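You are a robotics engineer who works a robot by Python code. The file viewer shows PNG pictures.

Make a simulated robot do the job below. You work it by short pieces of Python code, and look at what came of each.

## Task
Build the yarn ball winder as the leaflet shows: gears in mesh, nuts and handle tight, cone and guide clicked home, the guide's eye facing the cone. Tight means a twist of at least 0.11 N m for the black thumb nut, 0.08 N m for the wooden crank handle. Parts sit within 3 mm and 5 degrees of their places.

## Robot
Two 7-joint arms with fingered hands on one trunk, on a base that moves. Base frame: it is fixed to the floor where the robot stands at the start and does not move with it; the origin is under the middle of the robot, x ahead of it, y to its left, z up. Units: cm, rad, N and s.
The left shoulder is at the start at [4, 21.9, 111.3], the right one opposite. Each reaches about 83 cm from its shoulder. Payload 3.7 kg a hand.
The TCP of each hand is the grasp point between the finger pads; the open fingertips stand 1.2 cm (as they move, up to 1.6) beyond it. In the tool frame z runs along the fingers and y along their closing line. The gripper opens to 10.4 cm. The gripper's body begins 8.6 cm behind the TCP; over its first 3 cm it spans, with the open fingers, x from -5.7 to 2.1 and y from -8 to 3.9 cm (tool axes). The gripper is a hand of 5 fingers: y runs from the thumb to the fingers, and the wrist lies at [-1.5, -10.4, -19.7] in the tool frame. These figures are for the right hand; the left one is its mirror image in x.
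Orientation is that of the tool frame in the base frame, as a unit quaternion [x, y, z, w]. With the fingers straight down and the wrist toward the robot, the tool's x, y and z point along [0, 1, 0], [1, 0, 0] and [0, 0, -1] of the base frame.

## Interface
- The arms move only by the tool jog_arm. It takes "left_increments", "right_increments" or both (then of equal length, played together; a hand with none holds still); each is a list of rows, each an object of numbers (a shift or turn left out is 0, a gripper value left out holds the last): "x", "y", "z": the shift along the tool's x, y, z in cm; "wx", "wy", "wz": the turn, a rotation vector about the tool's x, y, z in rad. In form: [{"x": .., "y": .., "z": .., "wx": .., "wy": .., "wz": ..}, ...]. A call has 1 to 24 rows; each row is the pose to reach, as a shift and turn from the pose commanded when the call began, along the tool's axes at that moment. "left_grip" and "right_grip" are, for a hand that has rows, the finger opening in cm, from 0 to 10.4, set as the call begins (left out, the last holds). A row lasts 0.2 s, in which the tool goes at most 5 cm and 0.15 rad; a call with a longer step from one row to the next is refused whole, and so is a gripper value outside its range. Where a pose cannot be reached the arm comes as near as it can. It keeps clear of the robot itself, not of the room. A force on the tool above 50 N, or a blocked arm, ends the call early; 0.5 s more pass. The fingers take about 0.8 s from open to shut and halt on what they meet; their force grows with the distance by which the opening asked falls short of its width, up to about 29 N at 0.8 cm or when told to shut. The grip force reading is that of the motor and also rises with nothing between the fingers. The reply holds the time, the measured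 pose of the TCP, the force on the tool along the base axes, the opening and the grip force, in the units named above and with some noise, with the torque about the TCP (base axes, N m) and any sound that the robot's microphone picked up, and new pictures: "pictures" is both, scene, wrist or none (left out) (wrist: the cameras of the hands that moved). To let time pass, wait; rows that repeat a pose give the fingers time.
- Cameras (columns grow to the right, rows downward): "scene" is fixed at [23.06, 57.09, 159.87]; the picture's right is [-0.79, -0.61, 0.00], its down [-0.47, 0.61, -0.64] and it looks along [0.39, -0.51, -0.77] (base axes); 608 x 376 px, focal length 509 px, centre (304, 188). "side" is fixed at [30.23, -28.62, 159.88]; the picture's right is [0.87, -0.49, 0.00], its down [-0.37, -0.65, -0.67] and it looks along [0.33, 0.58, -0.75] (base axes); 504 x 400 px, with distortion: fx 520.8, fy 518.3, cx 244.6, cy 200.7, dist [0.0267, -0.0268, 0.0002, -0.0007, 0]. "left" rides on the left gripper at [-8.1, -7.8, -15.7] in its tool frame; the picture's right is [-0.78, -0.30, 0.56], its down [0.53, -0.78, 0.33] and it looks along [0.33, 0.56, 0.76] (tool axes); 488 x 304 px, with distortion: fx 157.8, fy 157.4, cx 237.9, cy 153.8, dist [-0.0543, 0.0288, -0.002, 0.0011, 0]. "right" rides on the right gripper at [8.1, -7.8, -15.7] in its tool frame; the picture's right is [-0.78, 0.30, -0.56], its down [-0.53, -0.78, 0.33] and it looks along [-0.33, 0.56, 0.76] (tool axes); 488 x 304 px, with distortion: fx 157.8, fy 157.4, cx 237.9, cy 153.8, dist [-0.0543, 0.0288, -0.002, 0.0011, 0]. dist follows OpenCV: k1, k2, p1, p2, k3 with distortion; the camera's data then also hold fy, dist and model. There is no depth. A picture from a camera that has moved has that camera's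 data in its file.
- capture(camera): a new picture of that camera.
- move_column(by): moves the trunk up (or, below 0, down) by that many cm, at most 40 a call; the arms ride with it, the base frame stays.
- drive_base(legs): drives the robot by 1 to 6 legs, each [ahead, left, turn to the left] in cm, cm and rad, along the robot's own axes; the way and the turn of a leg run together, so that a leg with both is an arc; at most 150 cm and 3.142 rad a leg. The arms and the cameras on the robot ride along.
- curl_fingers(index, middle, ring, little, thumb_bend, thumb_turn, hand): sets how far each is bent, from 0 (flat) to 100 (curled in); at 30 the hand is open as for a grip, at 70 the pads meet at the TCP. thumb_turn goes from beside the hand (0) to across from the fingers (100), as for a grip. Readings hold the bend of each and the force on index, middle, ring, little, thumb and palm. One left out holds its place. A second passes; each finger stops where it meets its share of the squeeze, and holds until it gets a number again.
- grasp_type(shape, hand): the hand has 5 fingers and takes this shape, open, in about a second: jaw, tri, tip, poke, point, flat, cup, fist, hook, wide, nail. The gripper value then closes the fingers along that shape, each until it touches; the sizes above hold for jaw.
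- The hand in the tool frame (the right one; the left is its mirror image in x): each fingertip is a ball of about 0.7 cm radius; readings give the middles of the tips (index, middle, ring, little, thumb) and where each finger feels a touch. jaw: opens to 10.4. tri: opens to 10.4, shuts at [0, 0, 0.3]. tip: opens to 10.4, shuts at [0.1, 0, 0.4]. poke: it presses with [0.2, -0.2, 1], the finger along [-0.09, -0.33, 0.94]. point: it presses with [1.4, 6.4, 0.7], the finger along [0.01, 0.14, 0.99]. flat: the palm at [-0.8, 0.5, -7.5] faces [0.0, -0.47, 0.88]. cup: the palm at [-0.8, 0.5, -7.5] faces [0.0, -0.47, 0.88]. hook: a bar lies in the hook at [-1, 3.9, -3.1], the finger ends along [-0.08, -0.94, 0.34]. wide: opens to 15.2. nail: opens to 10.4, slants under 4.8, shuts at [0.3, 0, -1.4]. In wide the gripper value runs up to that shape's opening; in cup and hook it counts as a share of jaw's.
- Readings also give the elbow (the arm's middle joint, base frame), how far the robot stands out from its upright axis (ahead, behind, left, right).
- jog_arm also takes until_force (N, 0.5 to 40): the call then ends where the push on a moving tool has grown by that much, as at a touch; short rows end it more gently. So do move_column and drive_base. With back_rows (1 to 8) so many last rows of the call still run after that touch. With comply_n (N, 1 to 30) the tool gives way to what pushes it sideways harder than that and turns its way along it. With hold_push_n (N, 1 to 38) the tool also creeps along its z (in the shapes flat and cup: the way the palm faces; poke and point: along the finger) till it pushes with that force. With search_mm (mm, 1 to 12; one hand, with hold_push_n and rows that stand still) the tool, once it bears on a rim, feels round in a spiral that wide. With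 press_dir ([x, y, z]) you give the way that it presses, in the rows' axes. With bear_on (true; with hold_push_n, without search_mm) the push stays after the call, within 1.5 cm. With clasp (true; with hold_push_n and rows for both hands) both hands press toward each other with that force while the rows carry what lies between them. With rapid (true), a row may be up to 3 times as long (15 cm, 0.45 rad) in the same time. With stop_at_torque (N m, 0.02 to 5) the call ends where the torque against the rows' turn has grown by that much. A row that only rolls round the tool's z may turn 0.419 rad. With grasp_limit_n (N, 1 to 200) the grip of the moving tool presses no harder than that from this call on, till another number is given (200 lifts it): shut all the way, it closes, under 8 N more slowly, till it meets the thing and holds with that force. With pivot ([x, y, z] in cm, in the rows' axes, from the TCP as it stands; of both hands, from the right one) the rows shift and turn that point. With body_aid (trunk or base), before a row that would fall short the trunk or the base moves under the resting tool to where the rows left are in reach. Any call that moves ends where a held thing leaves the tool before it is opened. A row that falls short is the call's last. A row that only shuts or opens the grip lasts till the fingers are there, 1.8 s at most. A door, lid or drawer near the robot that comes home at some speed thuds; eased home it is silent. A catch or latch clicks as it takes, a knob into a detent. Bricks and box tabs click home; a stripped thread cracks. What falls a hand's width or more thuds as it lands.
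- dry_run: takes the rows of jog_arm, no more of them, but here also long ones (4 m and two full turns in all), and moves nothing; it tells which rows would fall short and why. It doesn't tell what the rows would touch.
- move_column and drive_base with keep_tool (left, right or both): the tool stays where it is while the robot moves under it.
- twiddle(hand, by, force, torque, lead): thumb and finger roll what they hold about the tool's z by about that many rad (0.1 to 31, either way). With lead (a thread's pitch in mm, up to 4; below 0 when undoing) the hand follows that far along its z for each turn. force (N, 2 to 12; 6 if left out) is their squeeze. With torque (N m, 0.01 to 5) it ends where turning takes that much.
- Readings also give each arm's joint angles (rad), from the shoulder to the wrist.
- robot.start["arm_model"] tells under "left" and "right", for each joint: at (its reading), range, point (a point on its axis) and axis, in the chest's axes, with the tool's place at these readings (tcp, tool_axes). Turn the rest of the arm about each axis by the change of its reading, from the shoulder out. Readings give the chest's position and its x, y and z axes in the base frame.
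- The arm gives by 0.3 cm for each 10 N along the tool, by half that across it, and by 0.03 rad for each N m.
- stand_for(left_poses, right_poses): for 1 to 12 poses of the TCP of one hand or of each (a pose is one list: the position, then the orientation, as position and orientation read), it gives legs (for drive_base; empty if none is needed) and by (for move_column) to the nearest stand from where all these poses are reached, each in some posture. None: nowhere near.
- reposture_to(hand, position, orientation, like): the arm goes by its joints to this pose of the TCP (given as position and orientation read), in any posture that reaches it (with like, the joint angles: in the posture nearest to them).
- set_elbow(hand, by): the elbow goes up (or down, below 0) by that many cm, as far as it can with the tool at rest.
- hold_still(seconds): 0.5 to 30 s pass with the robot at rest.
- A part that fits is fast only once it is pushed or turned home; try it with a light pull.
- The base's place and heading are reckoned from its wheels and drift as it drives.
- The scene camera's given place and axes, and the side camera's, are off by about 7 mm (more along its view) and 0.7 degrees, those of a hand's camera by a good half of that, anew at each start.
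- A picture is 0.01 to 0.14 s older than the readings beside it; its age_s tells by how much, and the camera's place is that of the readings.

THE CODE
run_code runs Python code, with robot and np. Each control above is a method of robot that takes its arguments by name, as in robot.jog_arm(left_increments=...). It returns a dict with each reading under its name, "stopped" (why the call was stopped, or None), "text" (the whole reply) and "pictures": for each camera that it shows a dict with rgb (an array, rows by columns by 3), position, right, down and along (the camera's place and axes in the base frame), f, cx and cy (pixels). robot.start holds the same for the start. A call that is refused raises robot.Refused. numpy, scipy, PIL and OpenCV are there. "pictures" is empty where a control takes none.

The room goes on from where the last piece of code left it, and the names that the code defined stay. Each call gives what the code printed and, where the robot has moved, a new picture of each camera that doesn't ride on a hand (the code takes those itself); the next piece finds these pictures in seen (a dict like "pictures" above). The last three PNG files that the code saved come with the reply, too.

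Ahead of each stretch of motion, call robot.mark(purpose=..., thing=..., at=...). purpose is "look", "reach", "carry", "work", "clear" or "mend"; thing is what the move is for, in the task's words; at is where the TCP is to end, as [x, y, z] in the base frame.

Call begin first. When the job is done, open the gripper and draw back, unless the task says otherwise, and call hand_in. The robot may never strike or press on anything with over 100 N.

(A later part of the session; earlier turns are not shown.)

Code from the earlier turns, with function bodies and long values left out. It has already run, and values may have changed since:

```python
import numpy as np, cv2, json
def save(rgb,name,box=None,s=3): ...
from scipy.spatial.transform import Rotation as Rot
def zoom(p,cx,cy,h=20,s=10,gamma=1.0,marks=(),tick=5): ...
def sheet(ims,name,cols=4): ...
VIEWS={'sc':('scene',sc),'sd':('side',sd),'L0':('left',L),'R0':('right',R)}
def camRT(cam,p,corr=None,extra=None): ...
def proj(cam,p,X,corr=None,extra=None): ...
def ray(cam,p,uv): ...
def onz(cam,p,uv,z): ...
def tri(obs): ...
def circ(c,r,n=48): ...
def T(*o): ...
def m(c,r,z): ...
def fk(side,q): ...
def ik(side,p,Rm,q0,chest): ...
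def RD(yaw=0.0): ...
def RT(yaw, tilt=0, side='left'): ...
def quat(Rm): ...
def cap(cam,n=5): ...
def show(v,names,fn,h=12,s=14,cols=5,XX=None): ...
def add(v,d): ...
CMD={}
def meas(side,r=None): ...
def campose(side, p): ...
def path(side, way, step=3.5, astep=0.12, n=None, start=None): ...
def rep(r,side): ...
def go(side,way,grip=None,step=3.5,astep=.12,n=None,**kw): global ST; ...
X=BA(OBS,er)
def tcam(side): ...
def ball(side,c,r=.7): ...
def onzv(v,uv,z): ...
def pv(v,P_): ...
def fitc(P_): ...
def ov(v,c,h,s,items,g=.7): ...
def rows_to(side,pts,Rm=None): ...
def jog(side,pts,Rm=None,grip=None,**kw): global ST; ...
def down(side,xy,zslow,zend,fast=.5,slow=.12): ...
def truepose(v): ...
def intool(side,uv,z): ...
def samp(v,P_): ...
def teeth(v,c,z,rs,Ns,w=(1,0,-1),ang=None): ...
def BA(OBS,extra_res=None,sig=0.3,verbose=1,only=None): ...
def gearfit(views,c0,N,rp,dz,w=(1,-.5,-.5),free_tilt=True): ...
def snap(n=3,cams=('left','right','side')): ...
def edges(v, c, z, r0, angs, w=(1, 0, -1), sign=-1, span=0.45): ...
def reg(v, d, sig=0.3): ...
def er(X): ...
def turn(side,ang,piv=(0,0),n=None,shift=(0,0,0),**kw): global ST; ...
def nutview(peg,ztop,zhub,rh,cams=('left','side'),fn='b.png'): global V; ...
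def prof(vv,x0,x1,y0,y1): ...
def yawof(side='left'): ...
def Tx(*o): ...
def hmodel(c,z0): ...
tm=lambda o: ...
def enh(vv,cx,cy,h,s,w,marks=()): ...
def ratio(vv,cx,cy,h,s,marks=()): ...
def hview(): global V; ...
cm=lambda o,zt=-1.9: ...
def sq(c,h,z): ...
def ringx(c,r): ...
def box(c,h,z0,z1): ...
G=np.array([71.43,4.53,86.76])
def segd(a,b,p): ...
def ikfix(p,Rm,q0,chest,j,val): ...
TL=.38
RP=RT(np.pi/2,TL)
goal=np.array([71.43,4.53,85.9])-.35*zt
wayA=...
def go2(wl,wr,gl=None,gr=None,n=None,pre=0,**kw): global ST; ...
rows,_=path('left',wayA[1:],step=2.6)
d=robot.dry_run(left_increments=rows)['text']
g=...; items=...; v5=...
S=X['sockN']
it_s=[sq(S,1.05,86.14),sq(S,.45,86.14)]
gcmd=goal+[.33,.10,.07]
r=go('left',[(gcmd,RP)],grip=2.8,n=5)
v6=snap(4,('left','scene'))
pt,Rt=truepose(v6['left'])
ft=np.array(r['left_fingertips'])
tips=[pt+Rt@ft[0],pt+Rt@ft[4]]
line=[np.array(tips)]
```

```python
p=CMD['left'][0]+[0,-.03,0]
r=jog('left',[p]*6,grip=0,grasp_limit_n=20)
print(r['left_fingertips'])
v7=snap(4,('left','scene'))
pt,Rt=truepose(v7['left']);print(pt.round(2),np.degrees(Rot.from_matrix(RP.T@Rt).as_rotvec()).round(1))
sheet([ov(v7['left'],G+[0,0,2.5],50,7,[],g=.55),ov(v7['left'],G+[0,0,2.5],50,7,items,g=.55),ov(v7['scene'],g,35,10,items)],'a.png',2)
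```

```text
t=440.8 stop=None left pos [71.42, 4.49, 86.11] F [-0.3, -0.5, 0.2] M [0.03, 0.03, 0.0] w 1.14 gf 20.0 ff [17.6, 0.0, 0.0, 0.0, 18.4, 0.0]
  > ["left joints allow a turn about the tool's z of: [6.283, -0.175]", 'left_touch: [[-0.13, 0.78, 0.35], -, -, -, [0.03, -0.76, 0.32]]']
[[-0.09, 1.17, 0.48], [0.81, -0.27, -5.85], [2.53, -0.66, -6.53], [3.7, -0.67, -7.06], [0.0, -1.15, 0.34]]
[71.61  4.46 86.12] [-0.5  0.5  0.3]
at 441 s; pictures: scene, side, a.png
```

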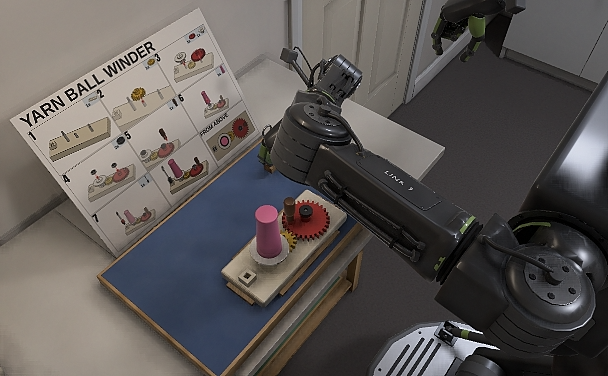

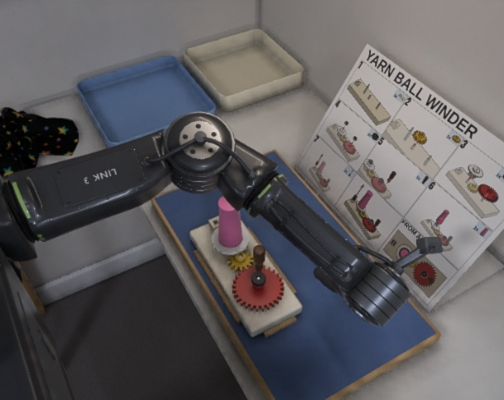

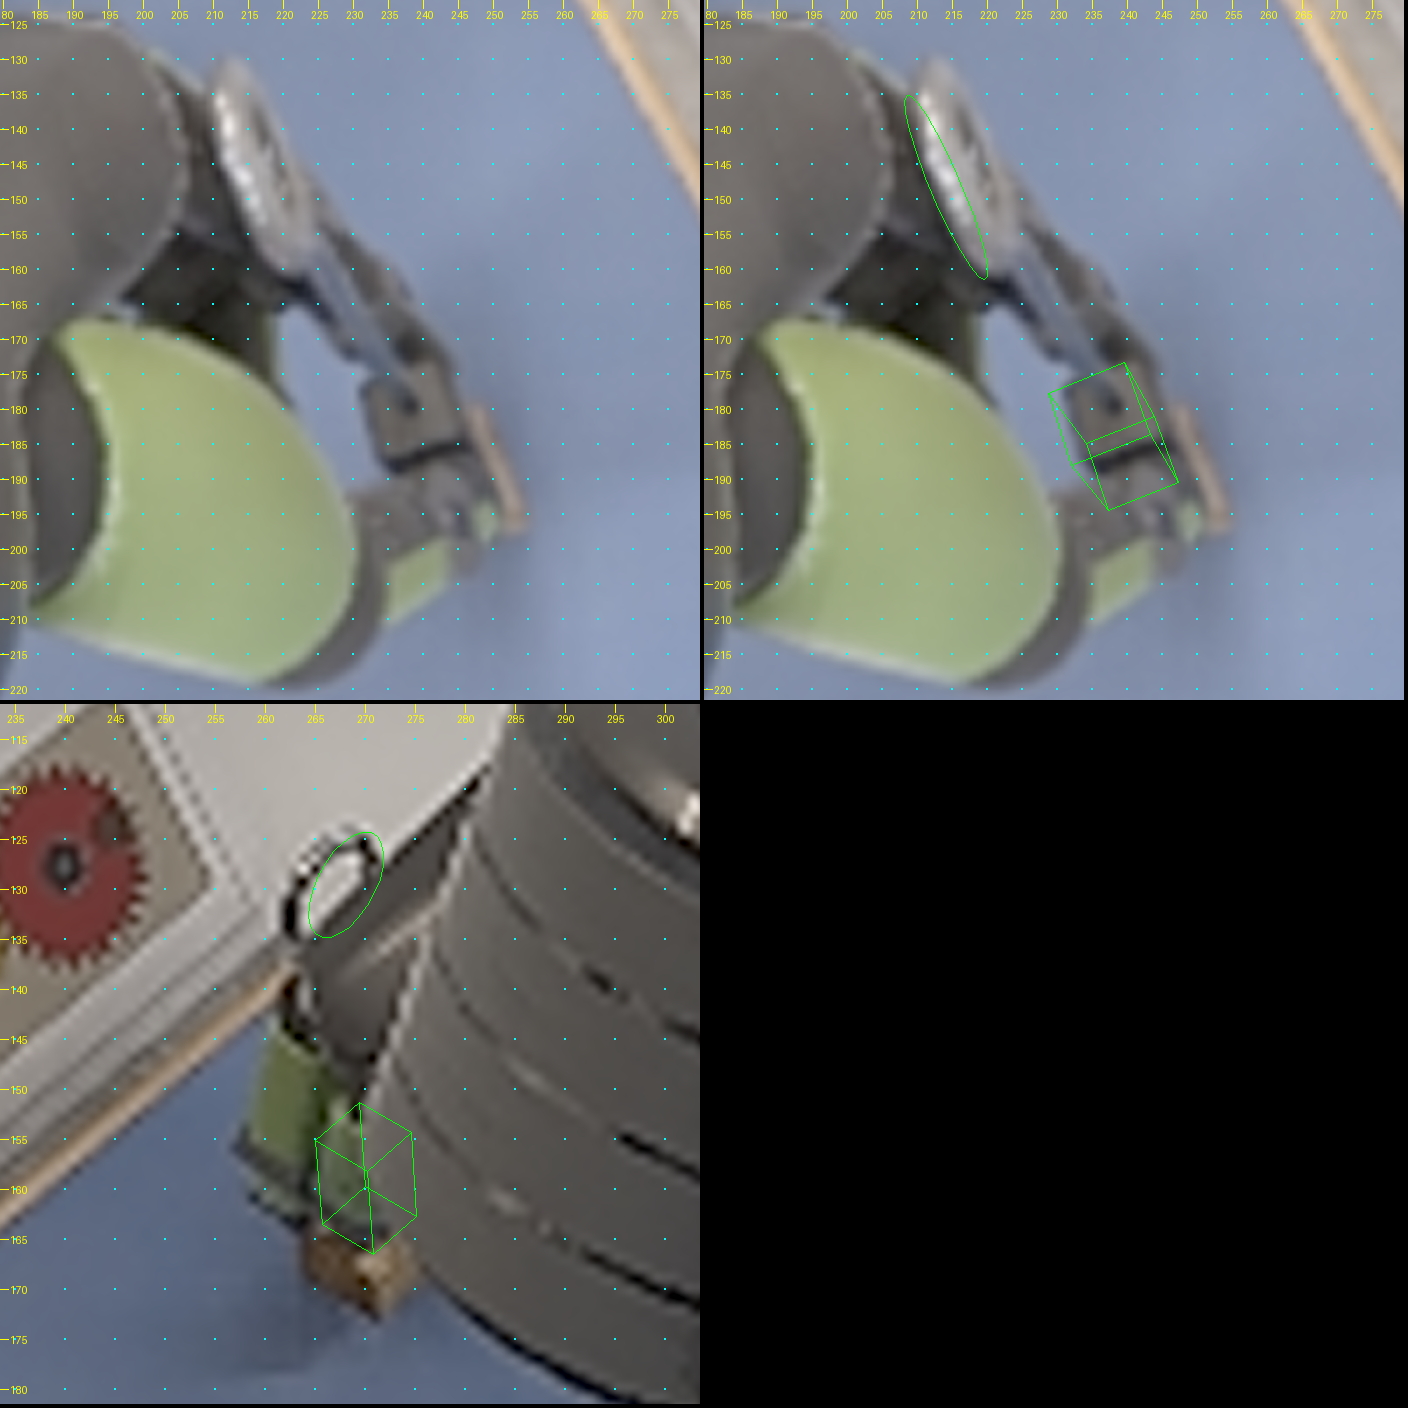

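```python
robot.mark(purpose='carry',thing='guide',at=[56.8,27.95,90.2])
p=CMD['left'][0].copy()
r=jog('left',[p+[0,0,z] for z in(.2,.5,.9,1.3,1.7,2.1,2.5)],until_force=6)
RS=RT(0,TL)
wayB=[(p+[-.3,.5,6],RP),([70,15,94],RT(.95,TL)),([66,28,93.5],RT(.2,TL)),([57.5,28.2,92],RS),([56.8,27.95,90.3],RS)]
if not r['stopped'] and r['left_grip_width']>.8:
    rows,_=path('left',wayB,step=2.6);d=robot.dry_run(left_increments=rows)['text'];print(len(rows),d)
    if d.startswith('every'):
        r=go('left',wayB,step=2.6)
        print(r['left_joint angles'],r['left_elbow'],r['left_fingertips'],r['chest position'])
v8=snap(5,('left','side','scene'))
pt,Rt=truepose(v8['left']);print(pt.round(2),np.degrees(Rot.from_matrix(RS.T@Rt).as_rotvec()).round(1))
c=S+[0,0,4]
sheet([ov(v8[k],c,45,8,it_s,g=.6) for k in('side','scene','left')],'a.png',2)
```

```text
t=442.6 stop=None left pos [71.5, 4.72, 88.65] F [-0.4, 0.2, 0.0] M [-0.02, -0.03, 0.02] w 1.14 gf 20.6 ff [17.9, 0.0, 0.0, 0.0, 17.9, 0.1]
  > ["left joints allow a turn about the tool's z of: [6.283, -0.349]", 'left_touch: [[-0.16, 0.75, 0.47], -, -, -, [-0.05, -0.79, 0.33]]']
21 every row is in reach
left fingertips at the last pose, as now bent (base frame): [[57.8, 27.6, 89.9], [56.4, 30.7, 95.4], [56.2, 32.6, 95.5], [56.0, 33.9, 95.4], [55.4, 27.7, 90.0]]
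t=447.7 stop=None left pos [56.63, 27.94, 90.39] F [0.6, -0.8, 0.1] M [-0.02, 0.02, 0.02] w 1.15 gf 20.1 ff [17.8, 0.0, 0.0, 0.0, 17.6, 0.0]
  > ["left joints allow a turn about the tool's z of: [0.349, -2.618]", 'left_touch: [[-0.16, 0.83, 0.37], -, -, -, [-0.1, -0.76, 0.23]]']
[2.014, 1.515, -2.162, 2.199, 1.272, -0.735, 0.932] [22.67, 53.53, 112.28] [[-0.09, 1.17, 0.48], [0.78, -0.2, -5.76], [2.46, -0.4, -6.62], [3.7, -0.67, -7.06], [-0.09, -1.27, 0.3]] [14.75, 0.05, 111.93]
[56.89 27.81 90.39] [ 0.1  0.4 -0.1]
at 448 s; pictures: scene, side, a.png
```

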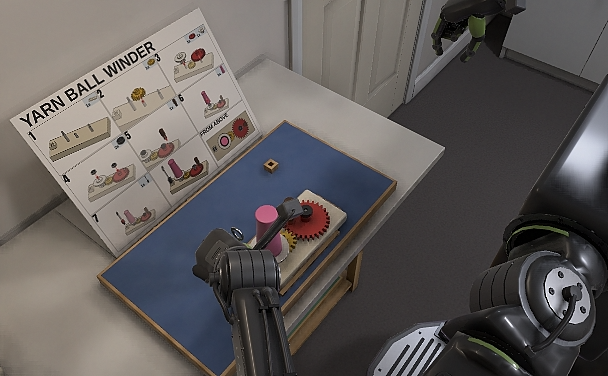

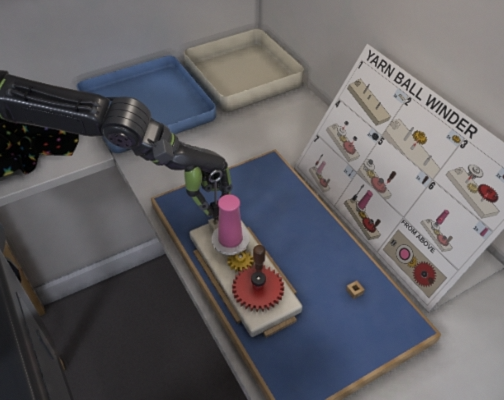

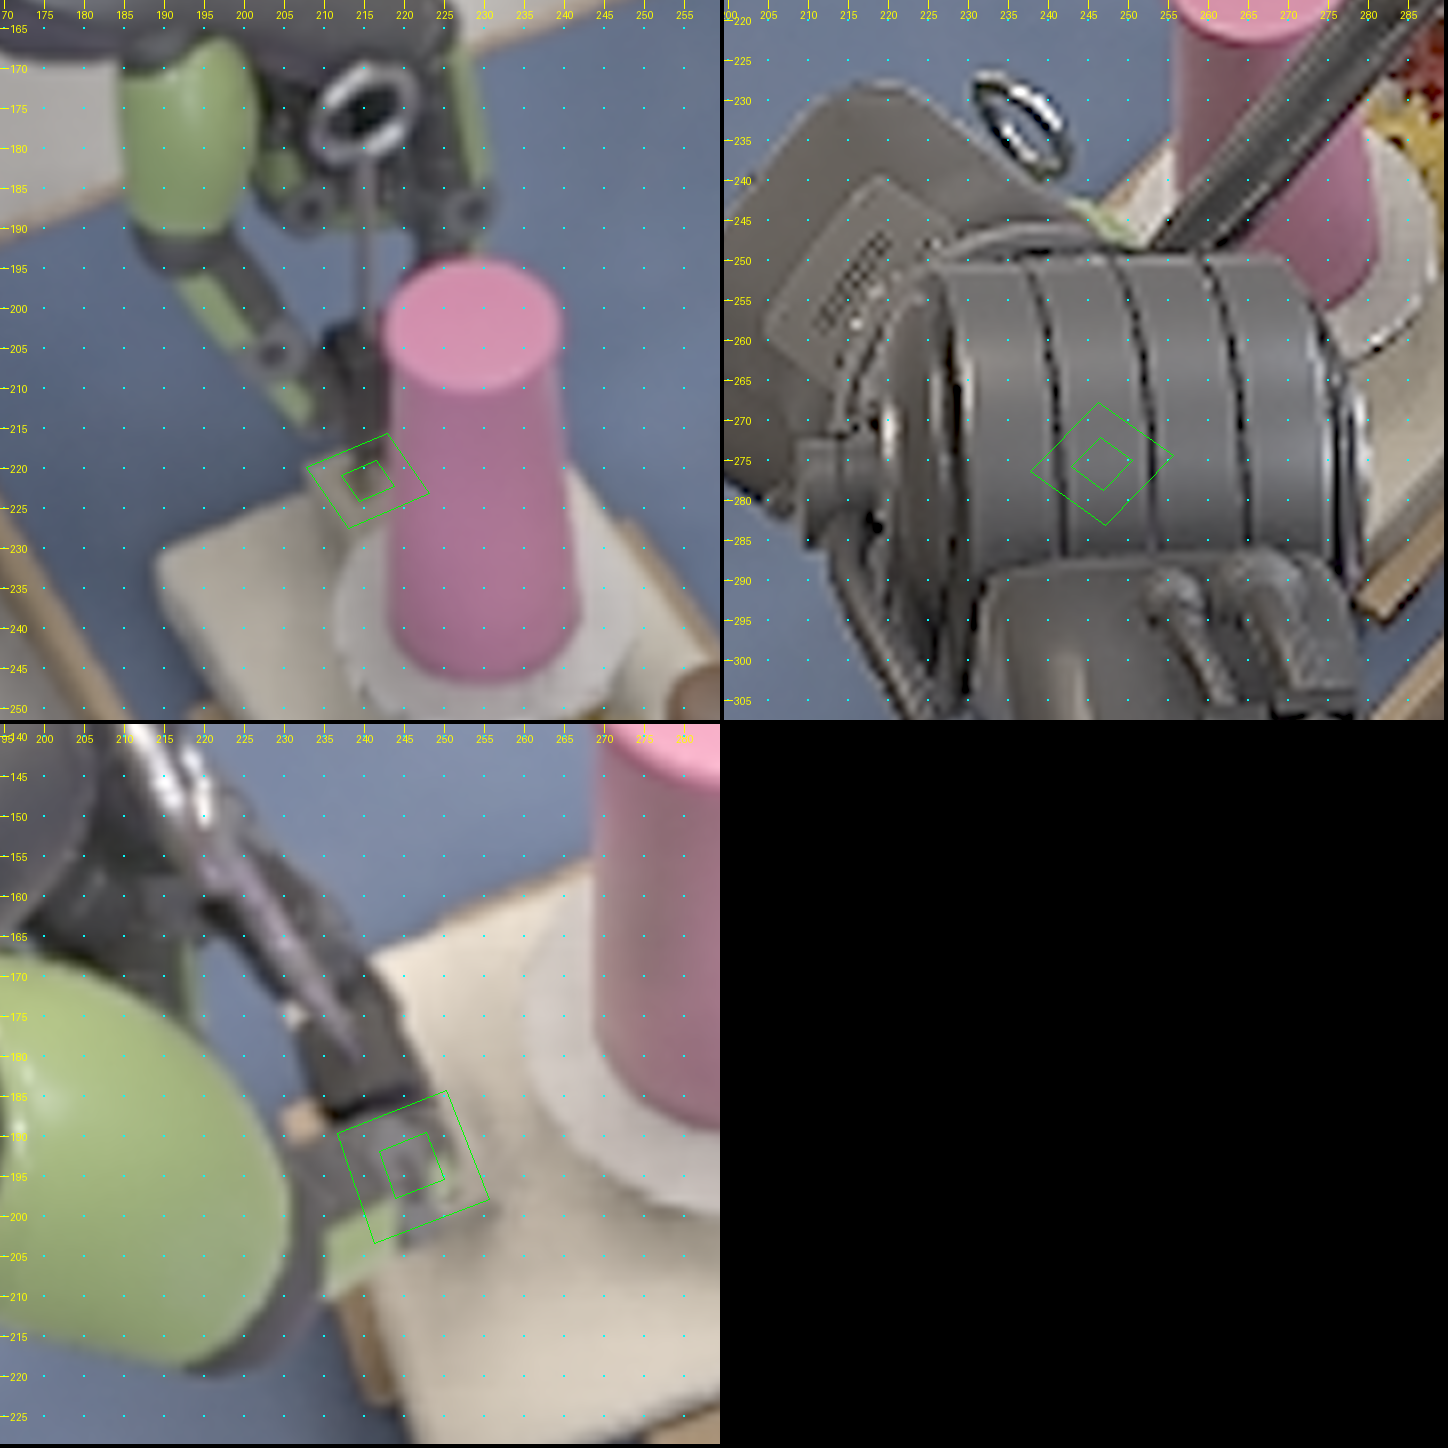

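```python
sheet([zoom(VIEWS[v8['side']][1],215,176,12,28,.8),zoom(VIEWS[v8['scene']][1],236.5,233,12,28,.8),zoom(VIEWS[v8['side']][1],215,212,17,20,.45),zoom(VIEWS[v8['left']][1],240,186,22,15,.5)],'a.png',2)
save(VIEWS[v8['left']][1]['rgb'],'b.png',None,3)
```

```text
at 448 s; pictures: a.png, b.png
```

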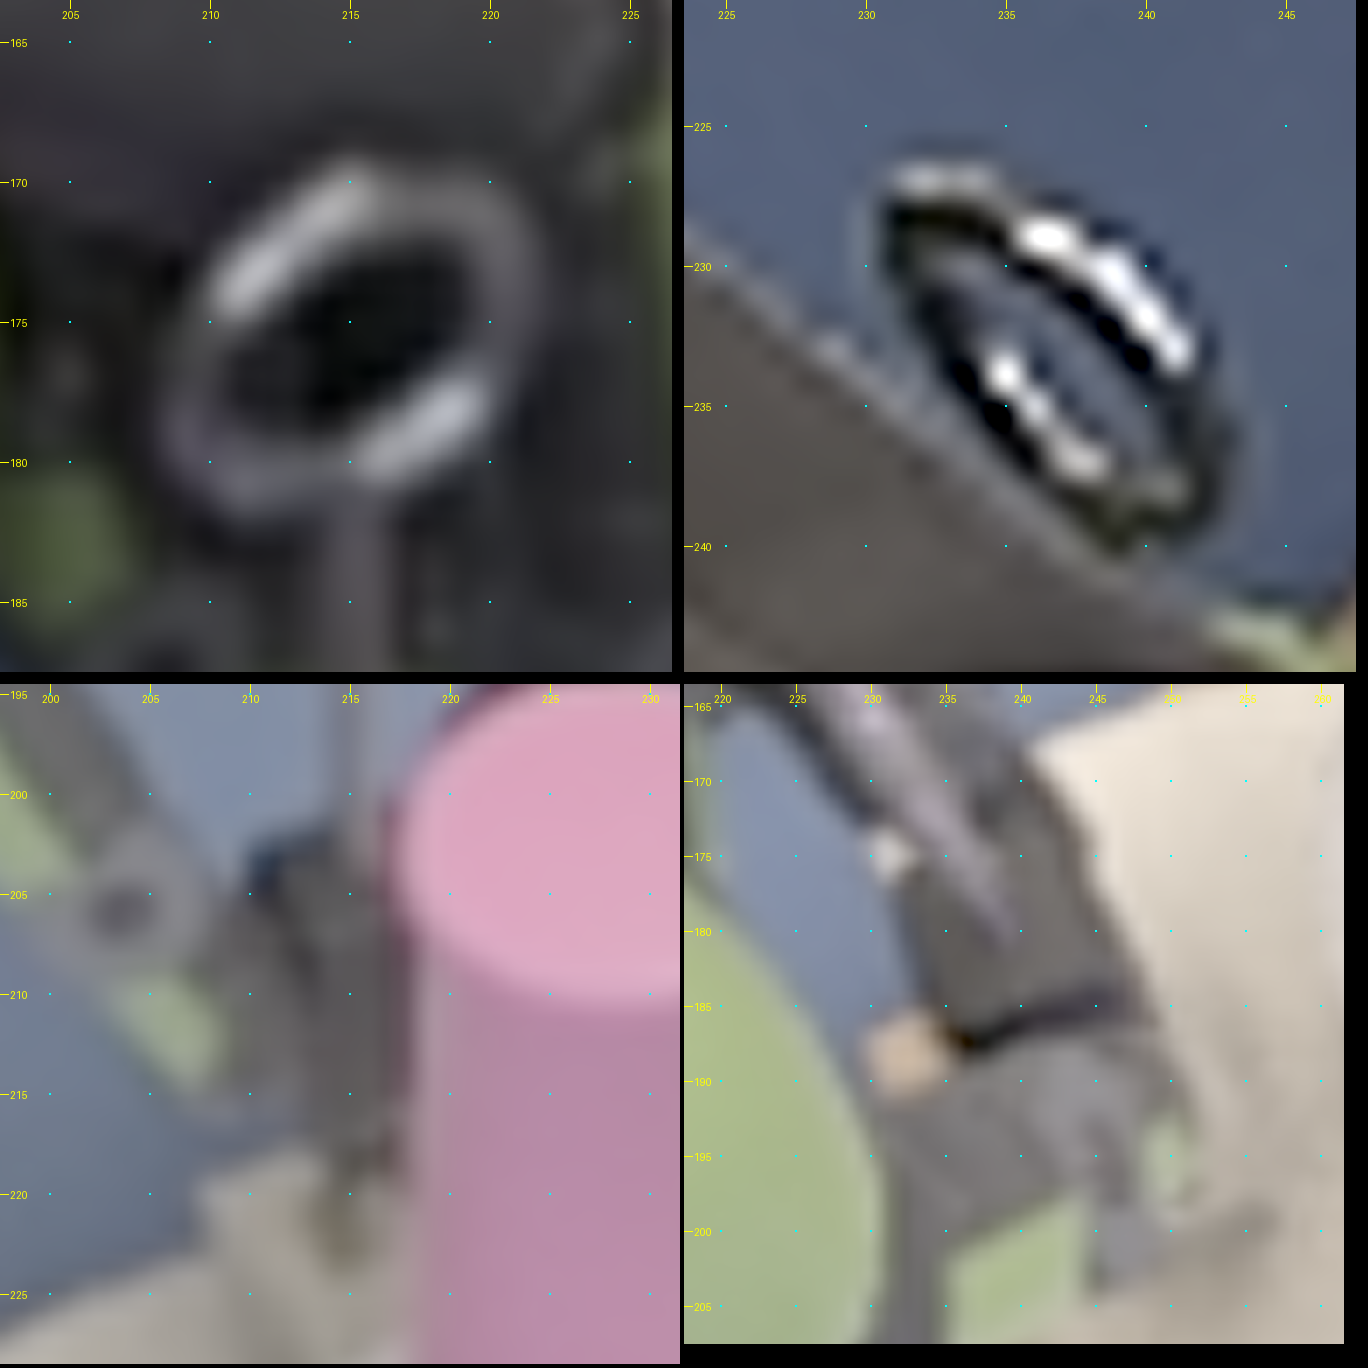

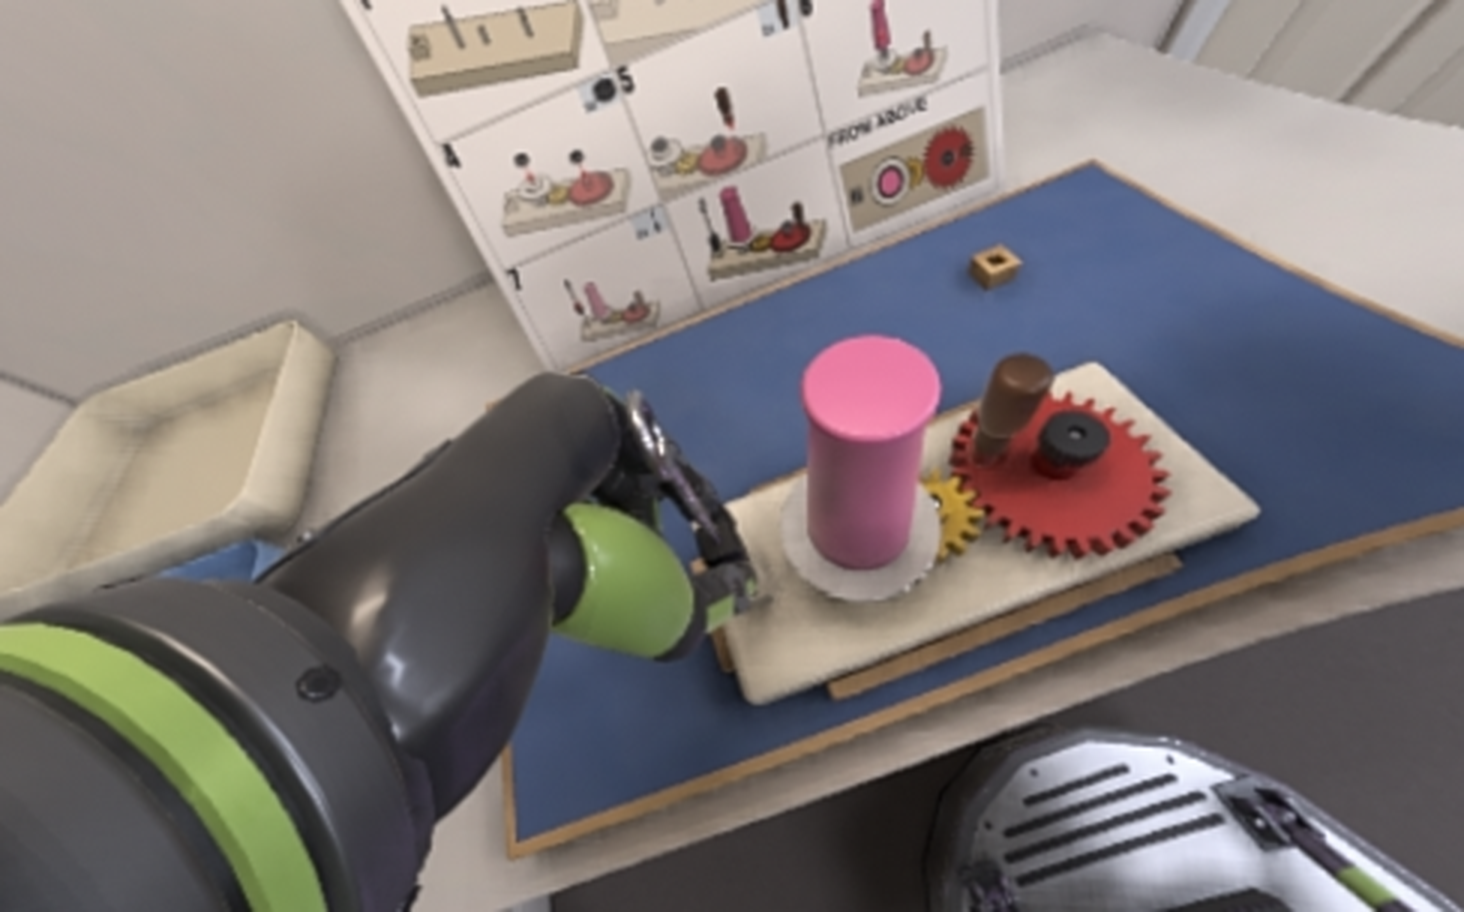

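```python
ringc=Tx((v8['side'],(215.1,175.5)),(v8['scene'],(236.8,233.3)))
L=VIEWS[v8['left']][1]
names=['n2tip','matFRn','y3']
sheet([zoom(L,*pv(v8['left'],X[n]),10,25,.8,[pv(v8['left'],m(X[n],.15,X[n][2]))]) for n in names]+[ov(v8['left'],np.array([56.65,21.99,97]),30,8,[m([56.65,21.99],1.8,97.1)]),ov(v8['left'],np.array([56.65,21.99,87.7]),30,8,[m([56.65,21.99],3.35,87.7)]),ov(v8['left'],np.array([71.43,4.53,84.3]),12,20,[sq(G,1,84.3),sq(G,.45,84.3)])],'a.png',3)
```

```text
tri [57.33 27.93 97.93] [[0.1, -0.1], [0.1, 0.1]]
at 448 s; pictures: a.png
```

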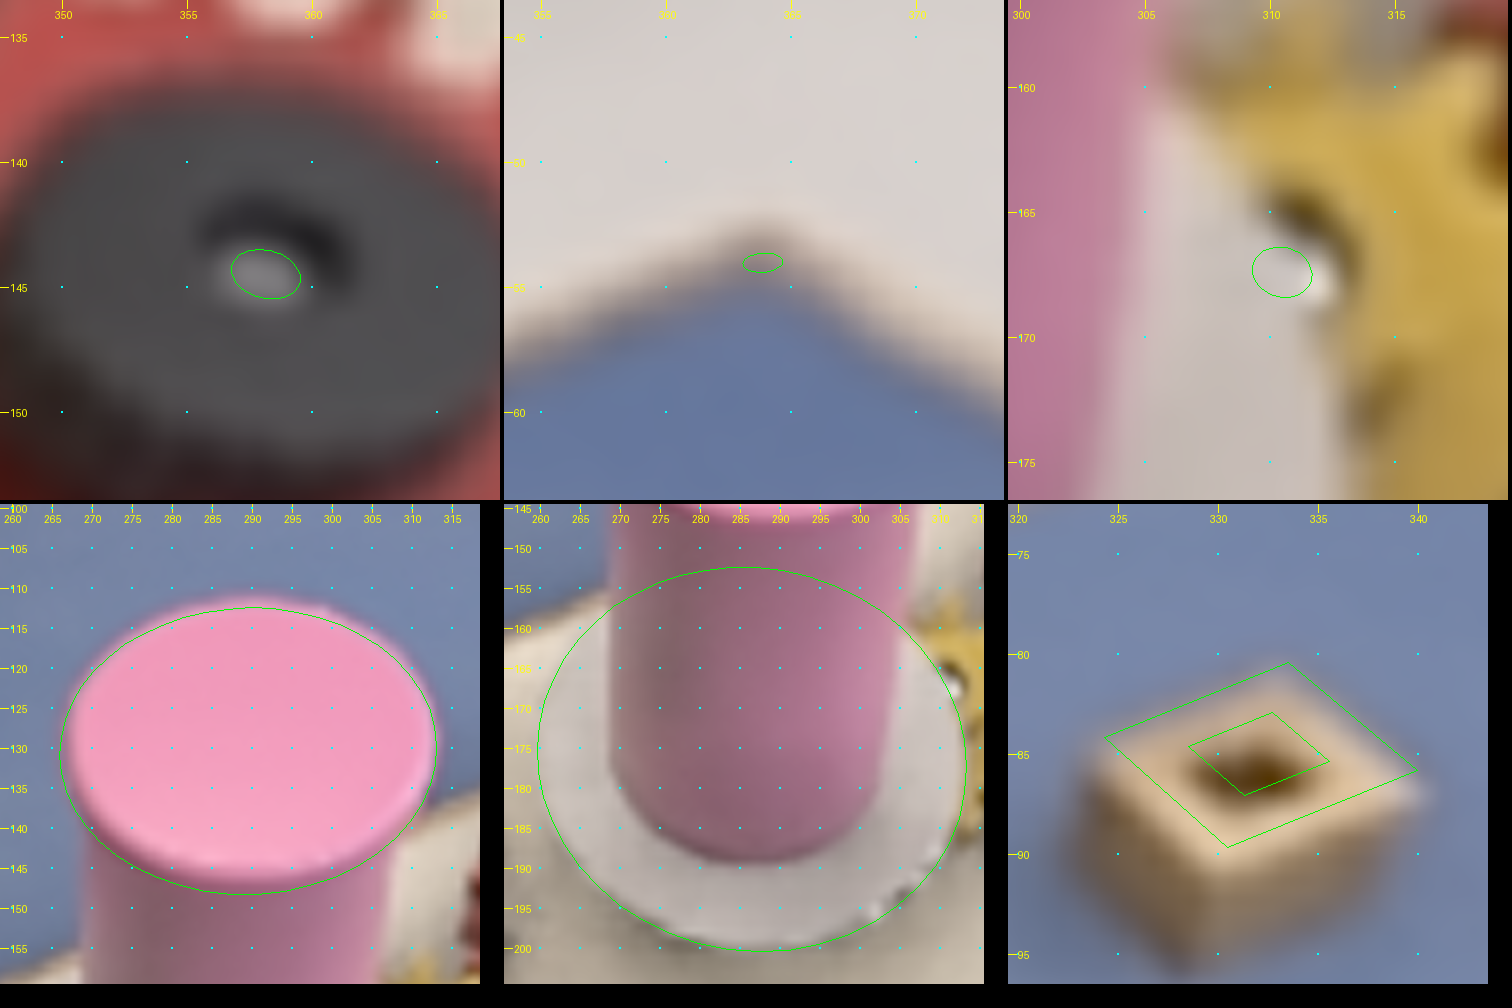

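```python
bt=onzv(v8['left'],(238.7,180.0),91.05);print(bt, pv(v8['side'],bt))
bt2=Tx((v8['left'],(238.7,180.0)),(v8['side'],(215.0,205.2)))
ax=(ringc-bt);ax/=np.linalg.norm(ax);print('axis',ax.round(3),np.degrees(np.arccos(ax[2])))
def gmodel(bt,ax,yaw=0,blk=2.5,peg=1.3):
    ex=np.array([np.cos(yaw),np.sin(yaw),0]);ex=ex-ax*(ex@ax);ex/=np.linalg.norm(ex);ey=np.cross(ax,ex);Rg=np.c_[ex,ey,ax]
    t=np.linspace(0,2*np.pi,25)
    it=box([0,0],.69,-blk,0)+box([0,0],.42,-blk-peg,-blk)+[np.array([[0,0,0],[0,0,5.8]]),np.c_[1.05*np.cos(t),0*t,6.88+1.05*np.sin(t)]]
    return [bt+np.array(k)@Rg.T for k in it]
gm=gmodel(bt,ax)
print('tip',bt-3.8*ax,'socket',S)
sheet([ov(v8['side'],S+[0,0,6.5],32,11,gm+it_s,g=.5),ov(v8['left'],S+[0,0,8],42,8,gm+it_s,g=.6),ov(v8['scene'],ringc,14,24,gm)],'a.png',2)
```

```text
[56.88970206 27.66753405 91.05      ] [215.33307526 204.28644606]
  tri [56.91 27.68 90.89] [[0.2, 0.4], [0.4, -0.4]]
axis [0.063 0.038 0.997] 4.236674167742803
tip [56.64846089 27.52396342 87.2603839 ] socket [56.75714242 27.79765857 86.14      ]
at 448 s; pictures: a.png
```

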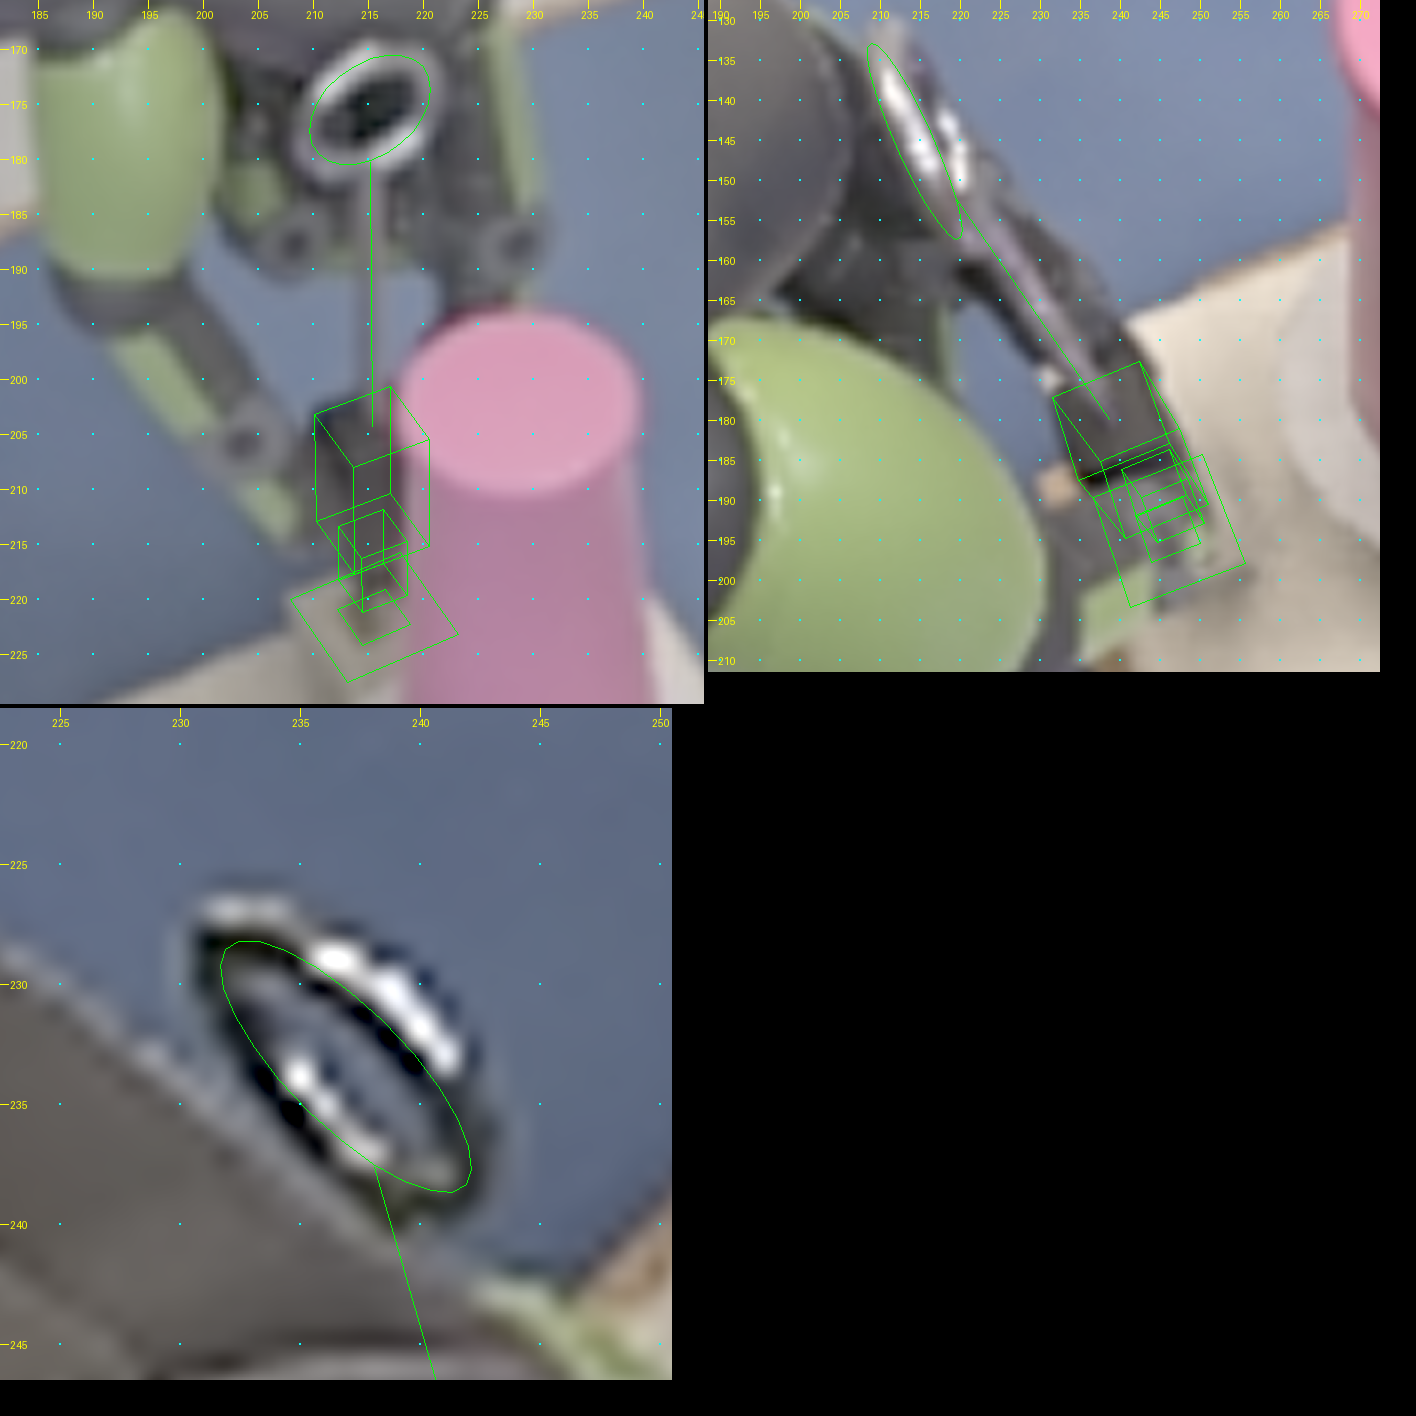

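```python
ax2=np.array([.065,.024,1.]);ax2/=np.linalg.norm(ax2)
w=np.cross(ax2,[0,0,1.]);dR=Rot.from_rotvec(w).as_matrix()
p0,R0=CMD['left'];off=pt-p0   # true minus commanded
newtrue=np.array([56.78,27.81,bt[2]-.6])+dR@(pt-bt)
RS2=dR@R0;pn=newtrue-off;print(pn.round(2))
robot.mark(purpose='carry',thing='guide',at=[round(float(pn[0]),2),round(float(pn[1]),2),87.9])
r=go('left',[(pn,RS2)],n=4)
v9=snap(6,('left','side','scene'))
pt9,Rt9=truepose(v9['left']);print(pt9.round(2),np.degrees(Rot.from_matrix(RS2.T@Rt9).as_rotvec()).round(1))
gm=gmodel(np.array([56.78,27.81,bt[2]-.6]),np.array([0,0,1.]))
sheet([ov(v9['side'],S+[0,0,6.5],32,11,gm+it_s,g=.5),ov(v9['left'],S+[0,0,8],42,8,gm+it_s,g=.6),ov(v9['scene'],np.array([56.78,27.81,97.3]),14,24,gm),ov(v9['side'],S+[0,0,1.5],16,21,[],g=.45)],'a.png',2)
sheet([zoom(VIEWS[v9['left']][1],*pv(v9['left'],X[n]),10,25,.8,[pv(v9['left'],m(X[n],.15,X[n][2]))]) for n in names[:2]]+[ov(v9['left'],np.array([56.65,21.99,87.7]),30,8,[m([56.65,21.99],3.35,87.7)])],'b.png',3)
```

```text
[56.73 28.11 89.7 ]
t=448.8 stop=None left pos [56.48, 28.04, 89.68] F [0.4, 0.2, 0.2] M [0.01, -0.01, -0.03] w 1.15 gf 20.0 ff [17.6, 0.1, 0.0, 0.0, 17.5, 0.1]
  > ["left joints allow a turn about the tool's z of: [0.175, -2.618]", 'left_touch: [[-0.1, 0.78, 0.38], -, -, -, [-0.11, -0.88, 0.29]]']
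[56.56 28.   89.81] [ 0.   0.7 -0. ]
at 449 s; pictures: scene, side, a.png, b.png
```

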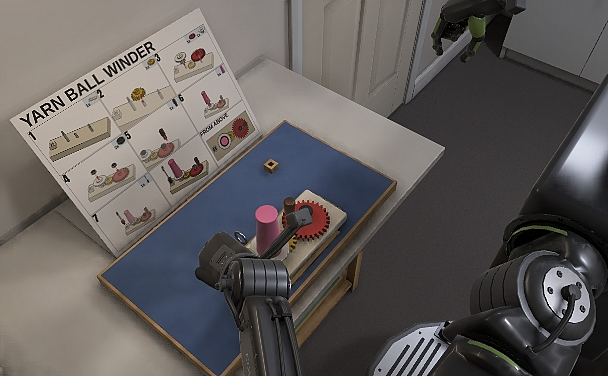

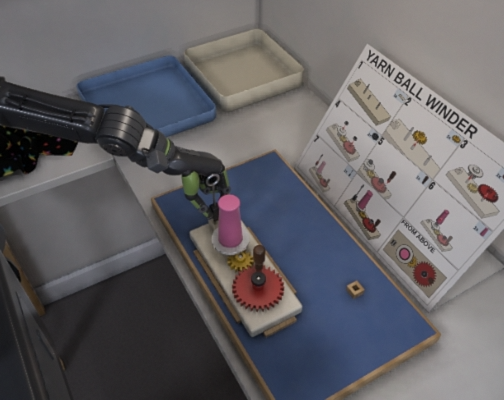

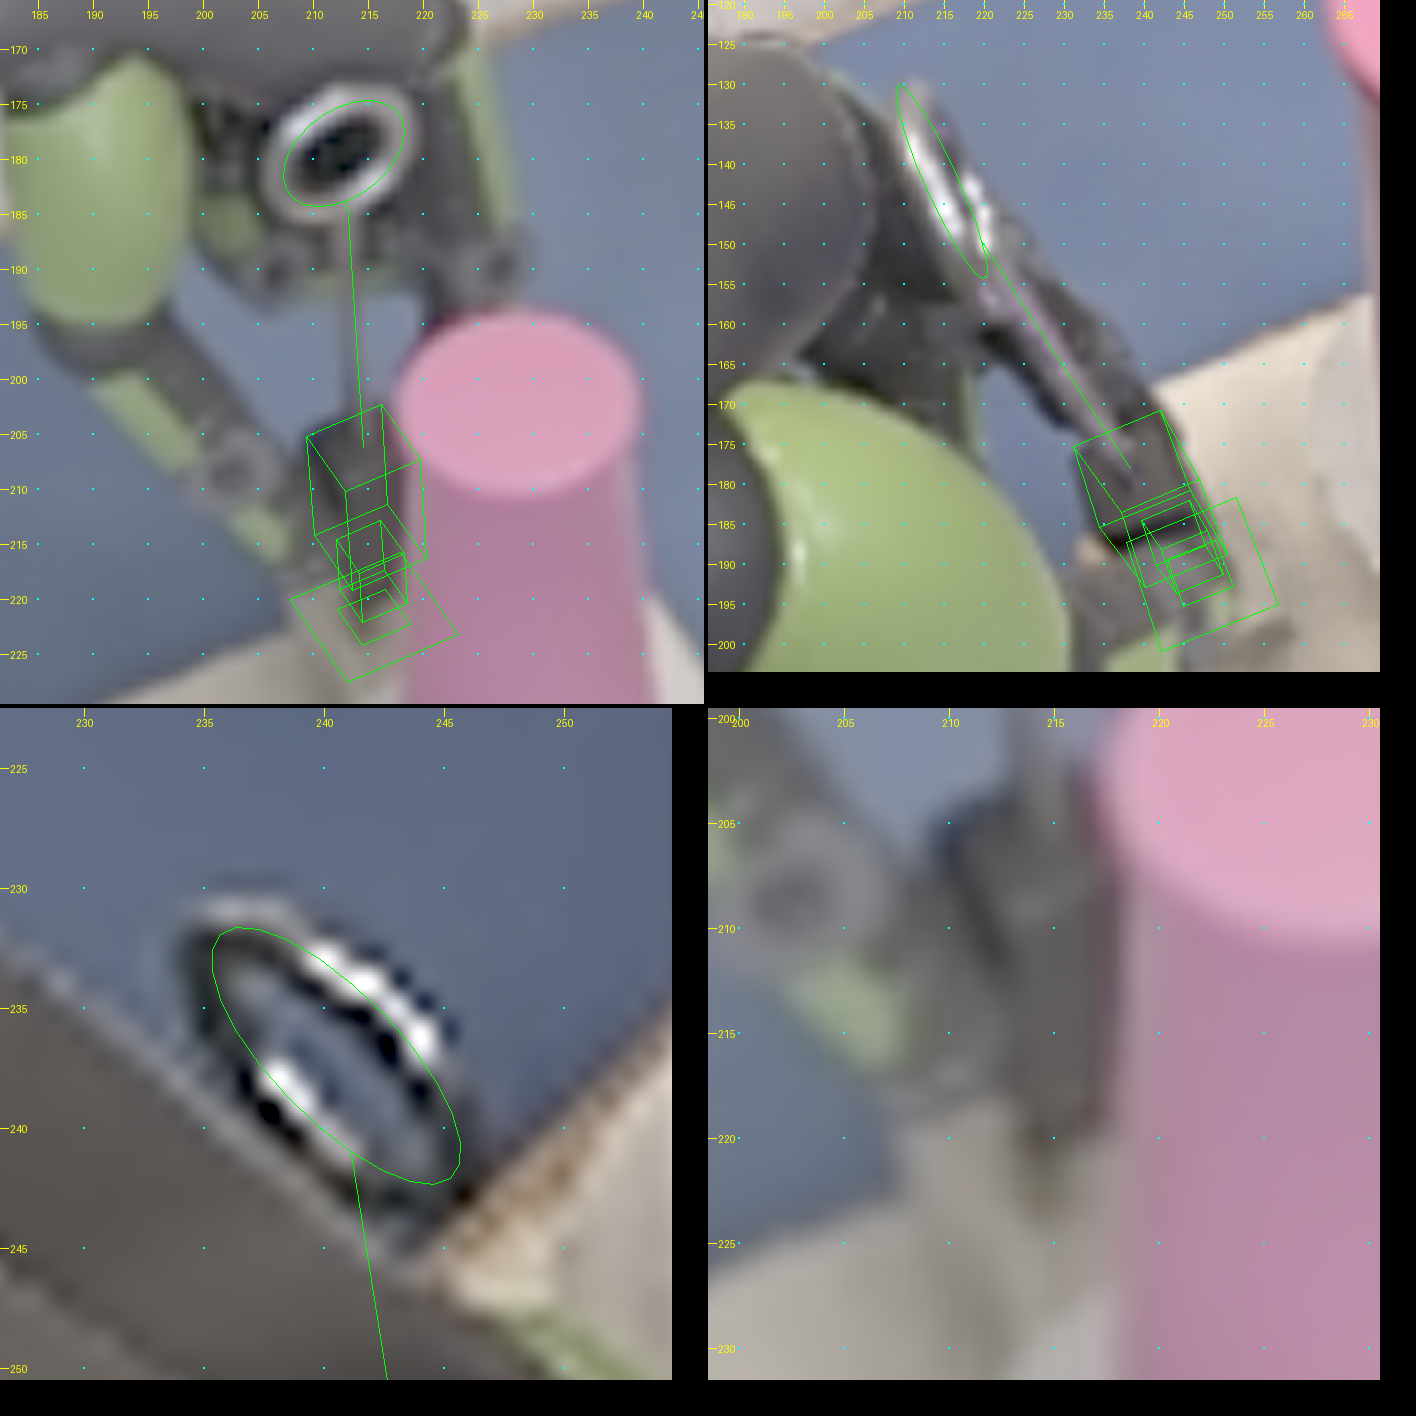

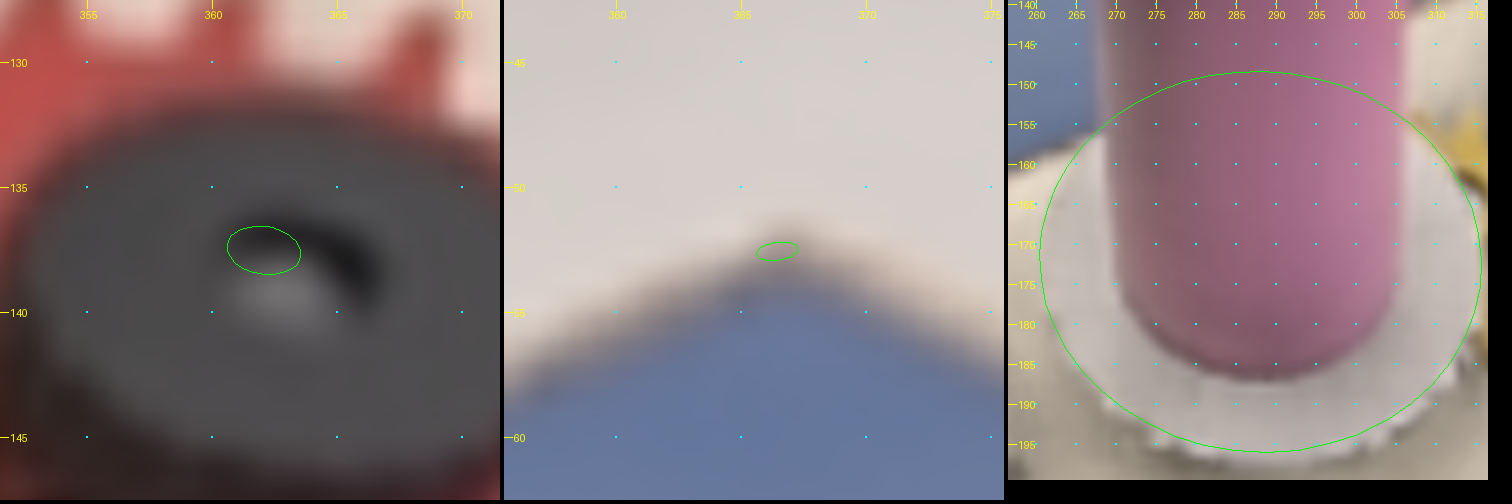

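```python
X['plat']=np.array([56.65,21.99,87.7])
u=pv(v9['left'],X['plat']);print(u)
pt9,Rt9=reg(v9['left'],{'n2tip':(362.6,139.3),'matFRn':(366.6,52.9),'plat':(u[0]+.1,u[1]+1.3)})
ring9=Tx((v9['side'],(212.5,179.5)),(v9['scene'],(239.9,237.6)))
b9=onzv(v9['left'],(238.7,180.0),ring9[2]-6.88);print(b9,pv(v9['side'],b9))
a9=(ring9-b9)/6.88;print(a9,'tip',b9-3.8*a9)
```

```text
[286.81052552 170.20576667]
res [-0.1 -0.4  0.1  0.2  0.   0.2] ex [ 0.001 -0.189  0.07  -0.001  0.    -0.   ]
true [56.73 27.94 89.86] cmd [56.73 28.11 89.7 ] [ 0.1  0.7 -0.1]
  tri [56.8  27.91 97.26] [[0.1, -0.1], [0.1, 0.1]]
[56.75892192 27.78931693 90.37644005] [214.53119377 206.59908529]
[0.0052526  0.01762737 1.        ] tip [56.73896206 27.7223329  86.57644005]
at 449 s; pictures: none, as the robot has not moved
```

```python
p=CMD['left'][0]+[.03,.04,0]
r=jog('left',[p+[0,0,-.12*i] for i in range(1,19)],until_force=4)
print(r['left_fingertips'])
v10=snap(5,('left','side','scene'))
gm=gmodel(np.array([56.78,27.81,86.14+2.5]),np.array([0,0,1.]))
sheet([ov(v10['side'],S+[0,0,5.5],32,11,gm+it_s,g=.5),ov(v10['left'],S+[0,0,6],42,8,gm+it_s,g=.6),ov(v10['scene'],np.array([56.78,27.81,95.5]),14,24,gm),ov(v10['side'],S+[0,0,1.5],16,21,[],g=.45)],'a.png',2)
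```

```text
t=452.2 stop=stopped in row 15 (left hand): the force on the tool changed by as much as was asked; the commanded pose now lies on the row's line, as far along as the tool got left pos [56.62, 28.01, 88.23] F [-0.8, 0.2, -0.4] M [-0.01, 0.01, 0.0] w 1.14 gf 20.1 ff [17.4, 0.1, 0.0, 0.0, 18.3, 0.0]
  > ["left joints allow a turn about the tool's z of: [0.175, -2.269]", 'heard: snap', "stopped in row 15 (left hand): the force on the tool changed by as much as was asked; the commanded pose now lies on the row's line, as far along as the tool got", 'left_touch: [[-0.26, 0.85, 0.48], -, -, -, [-0.07, -0.81, 0.28]]']
[[-0.09, 1.17, 0.48], [0.78, -0.2, -5.76], [2.46, -0.4, -6.62], [3.7, -0.67, -7.06], [-0.16, -1.35, 0.34]]
at 452 s; pictures: scene, side, a.png
```

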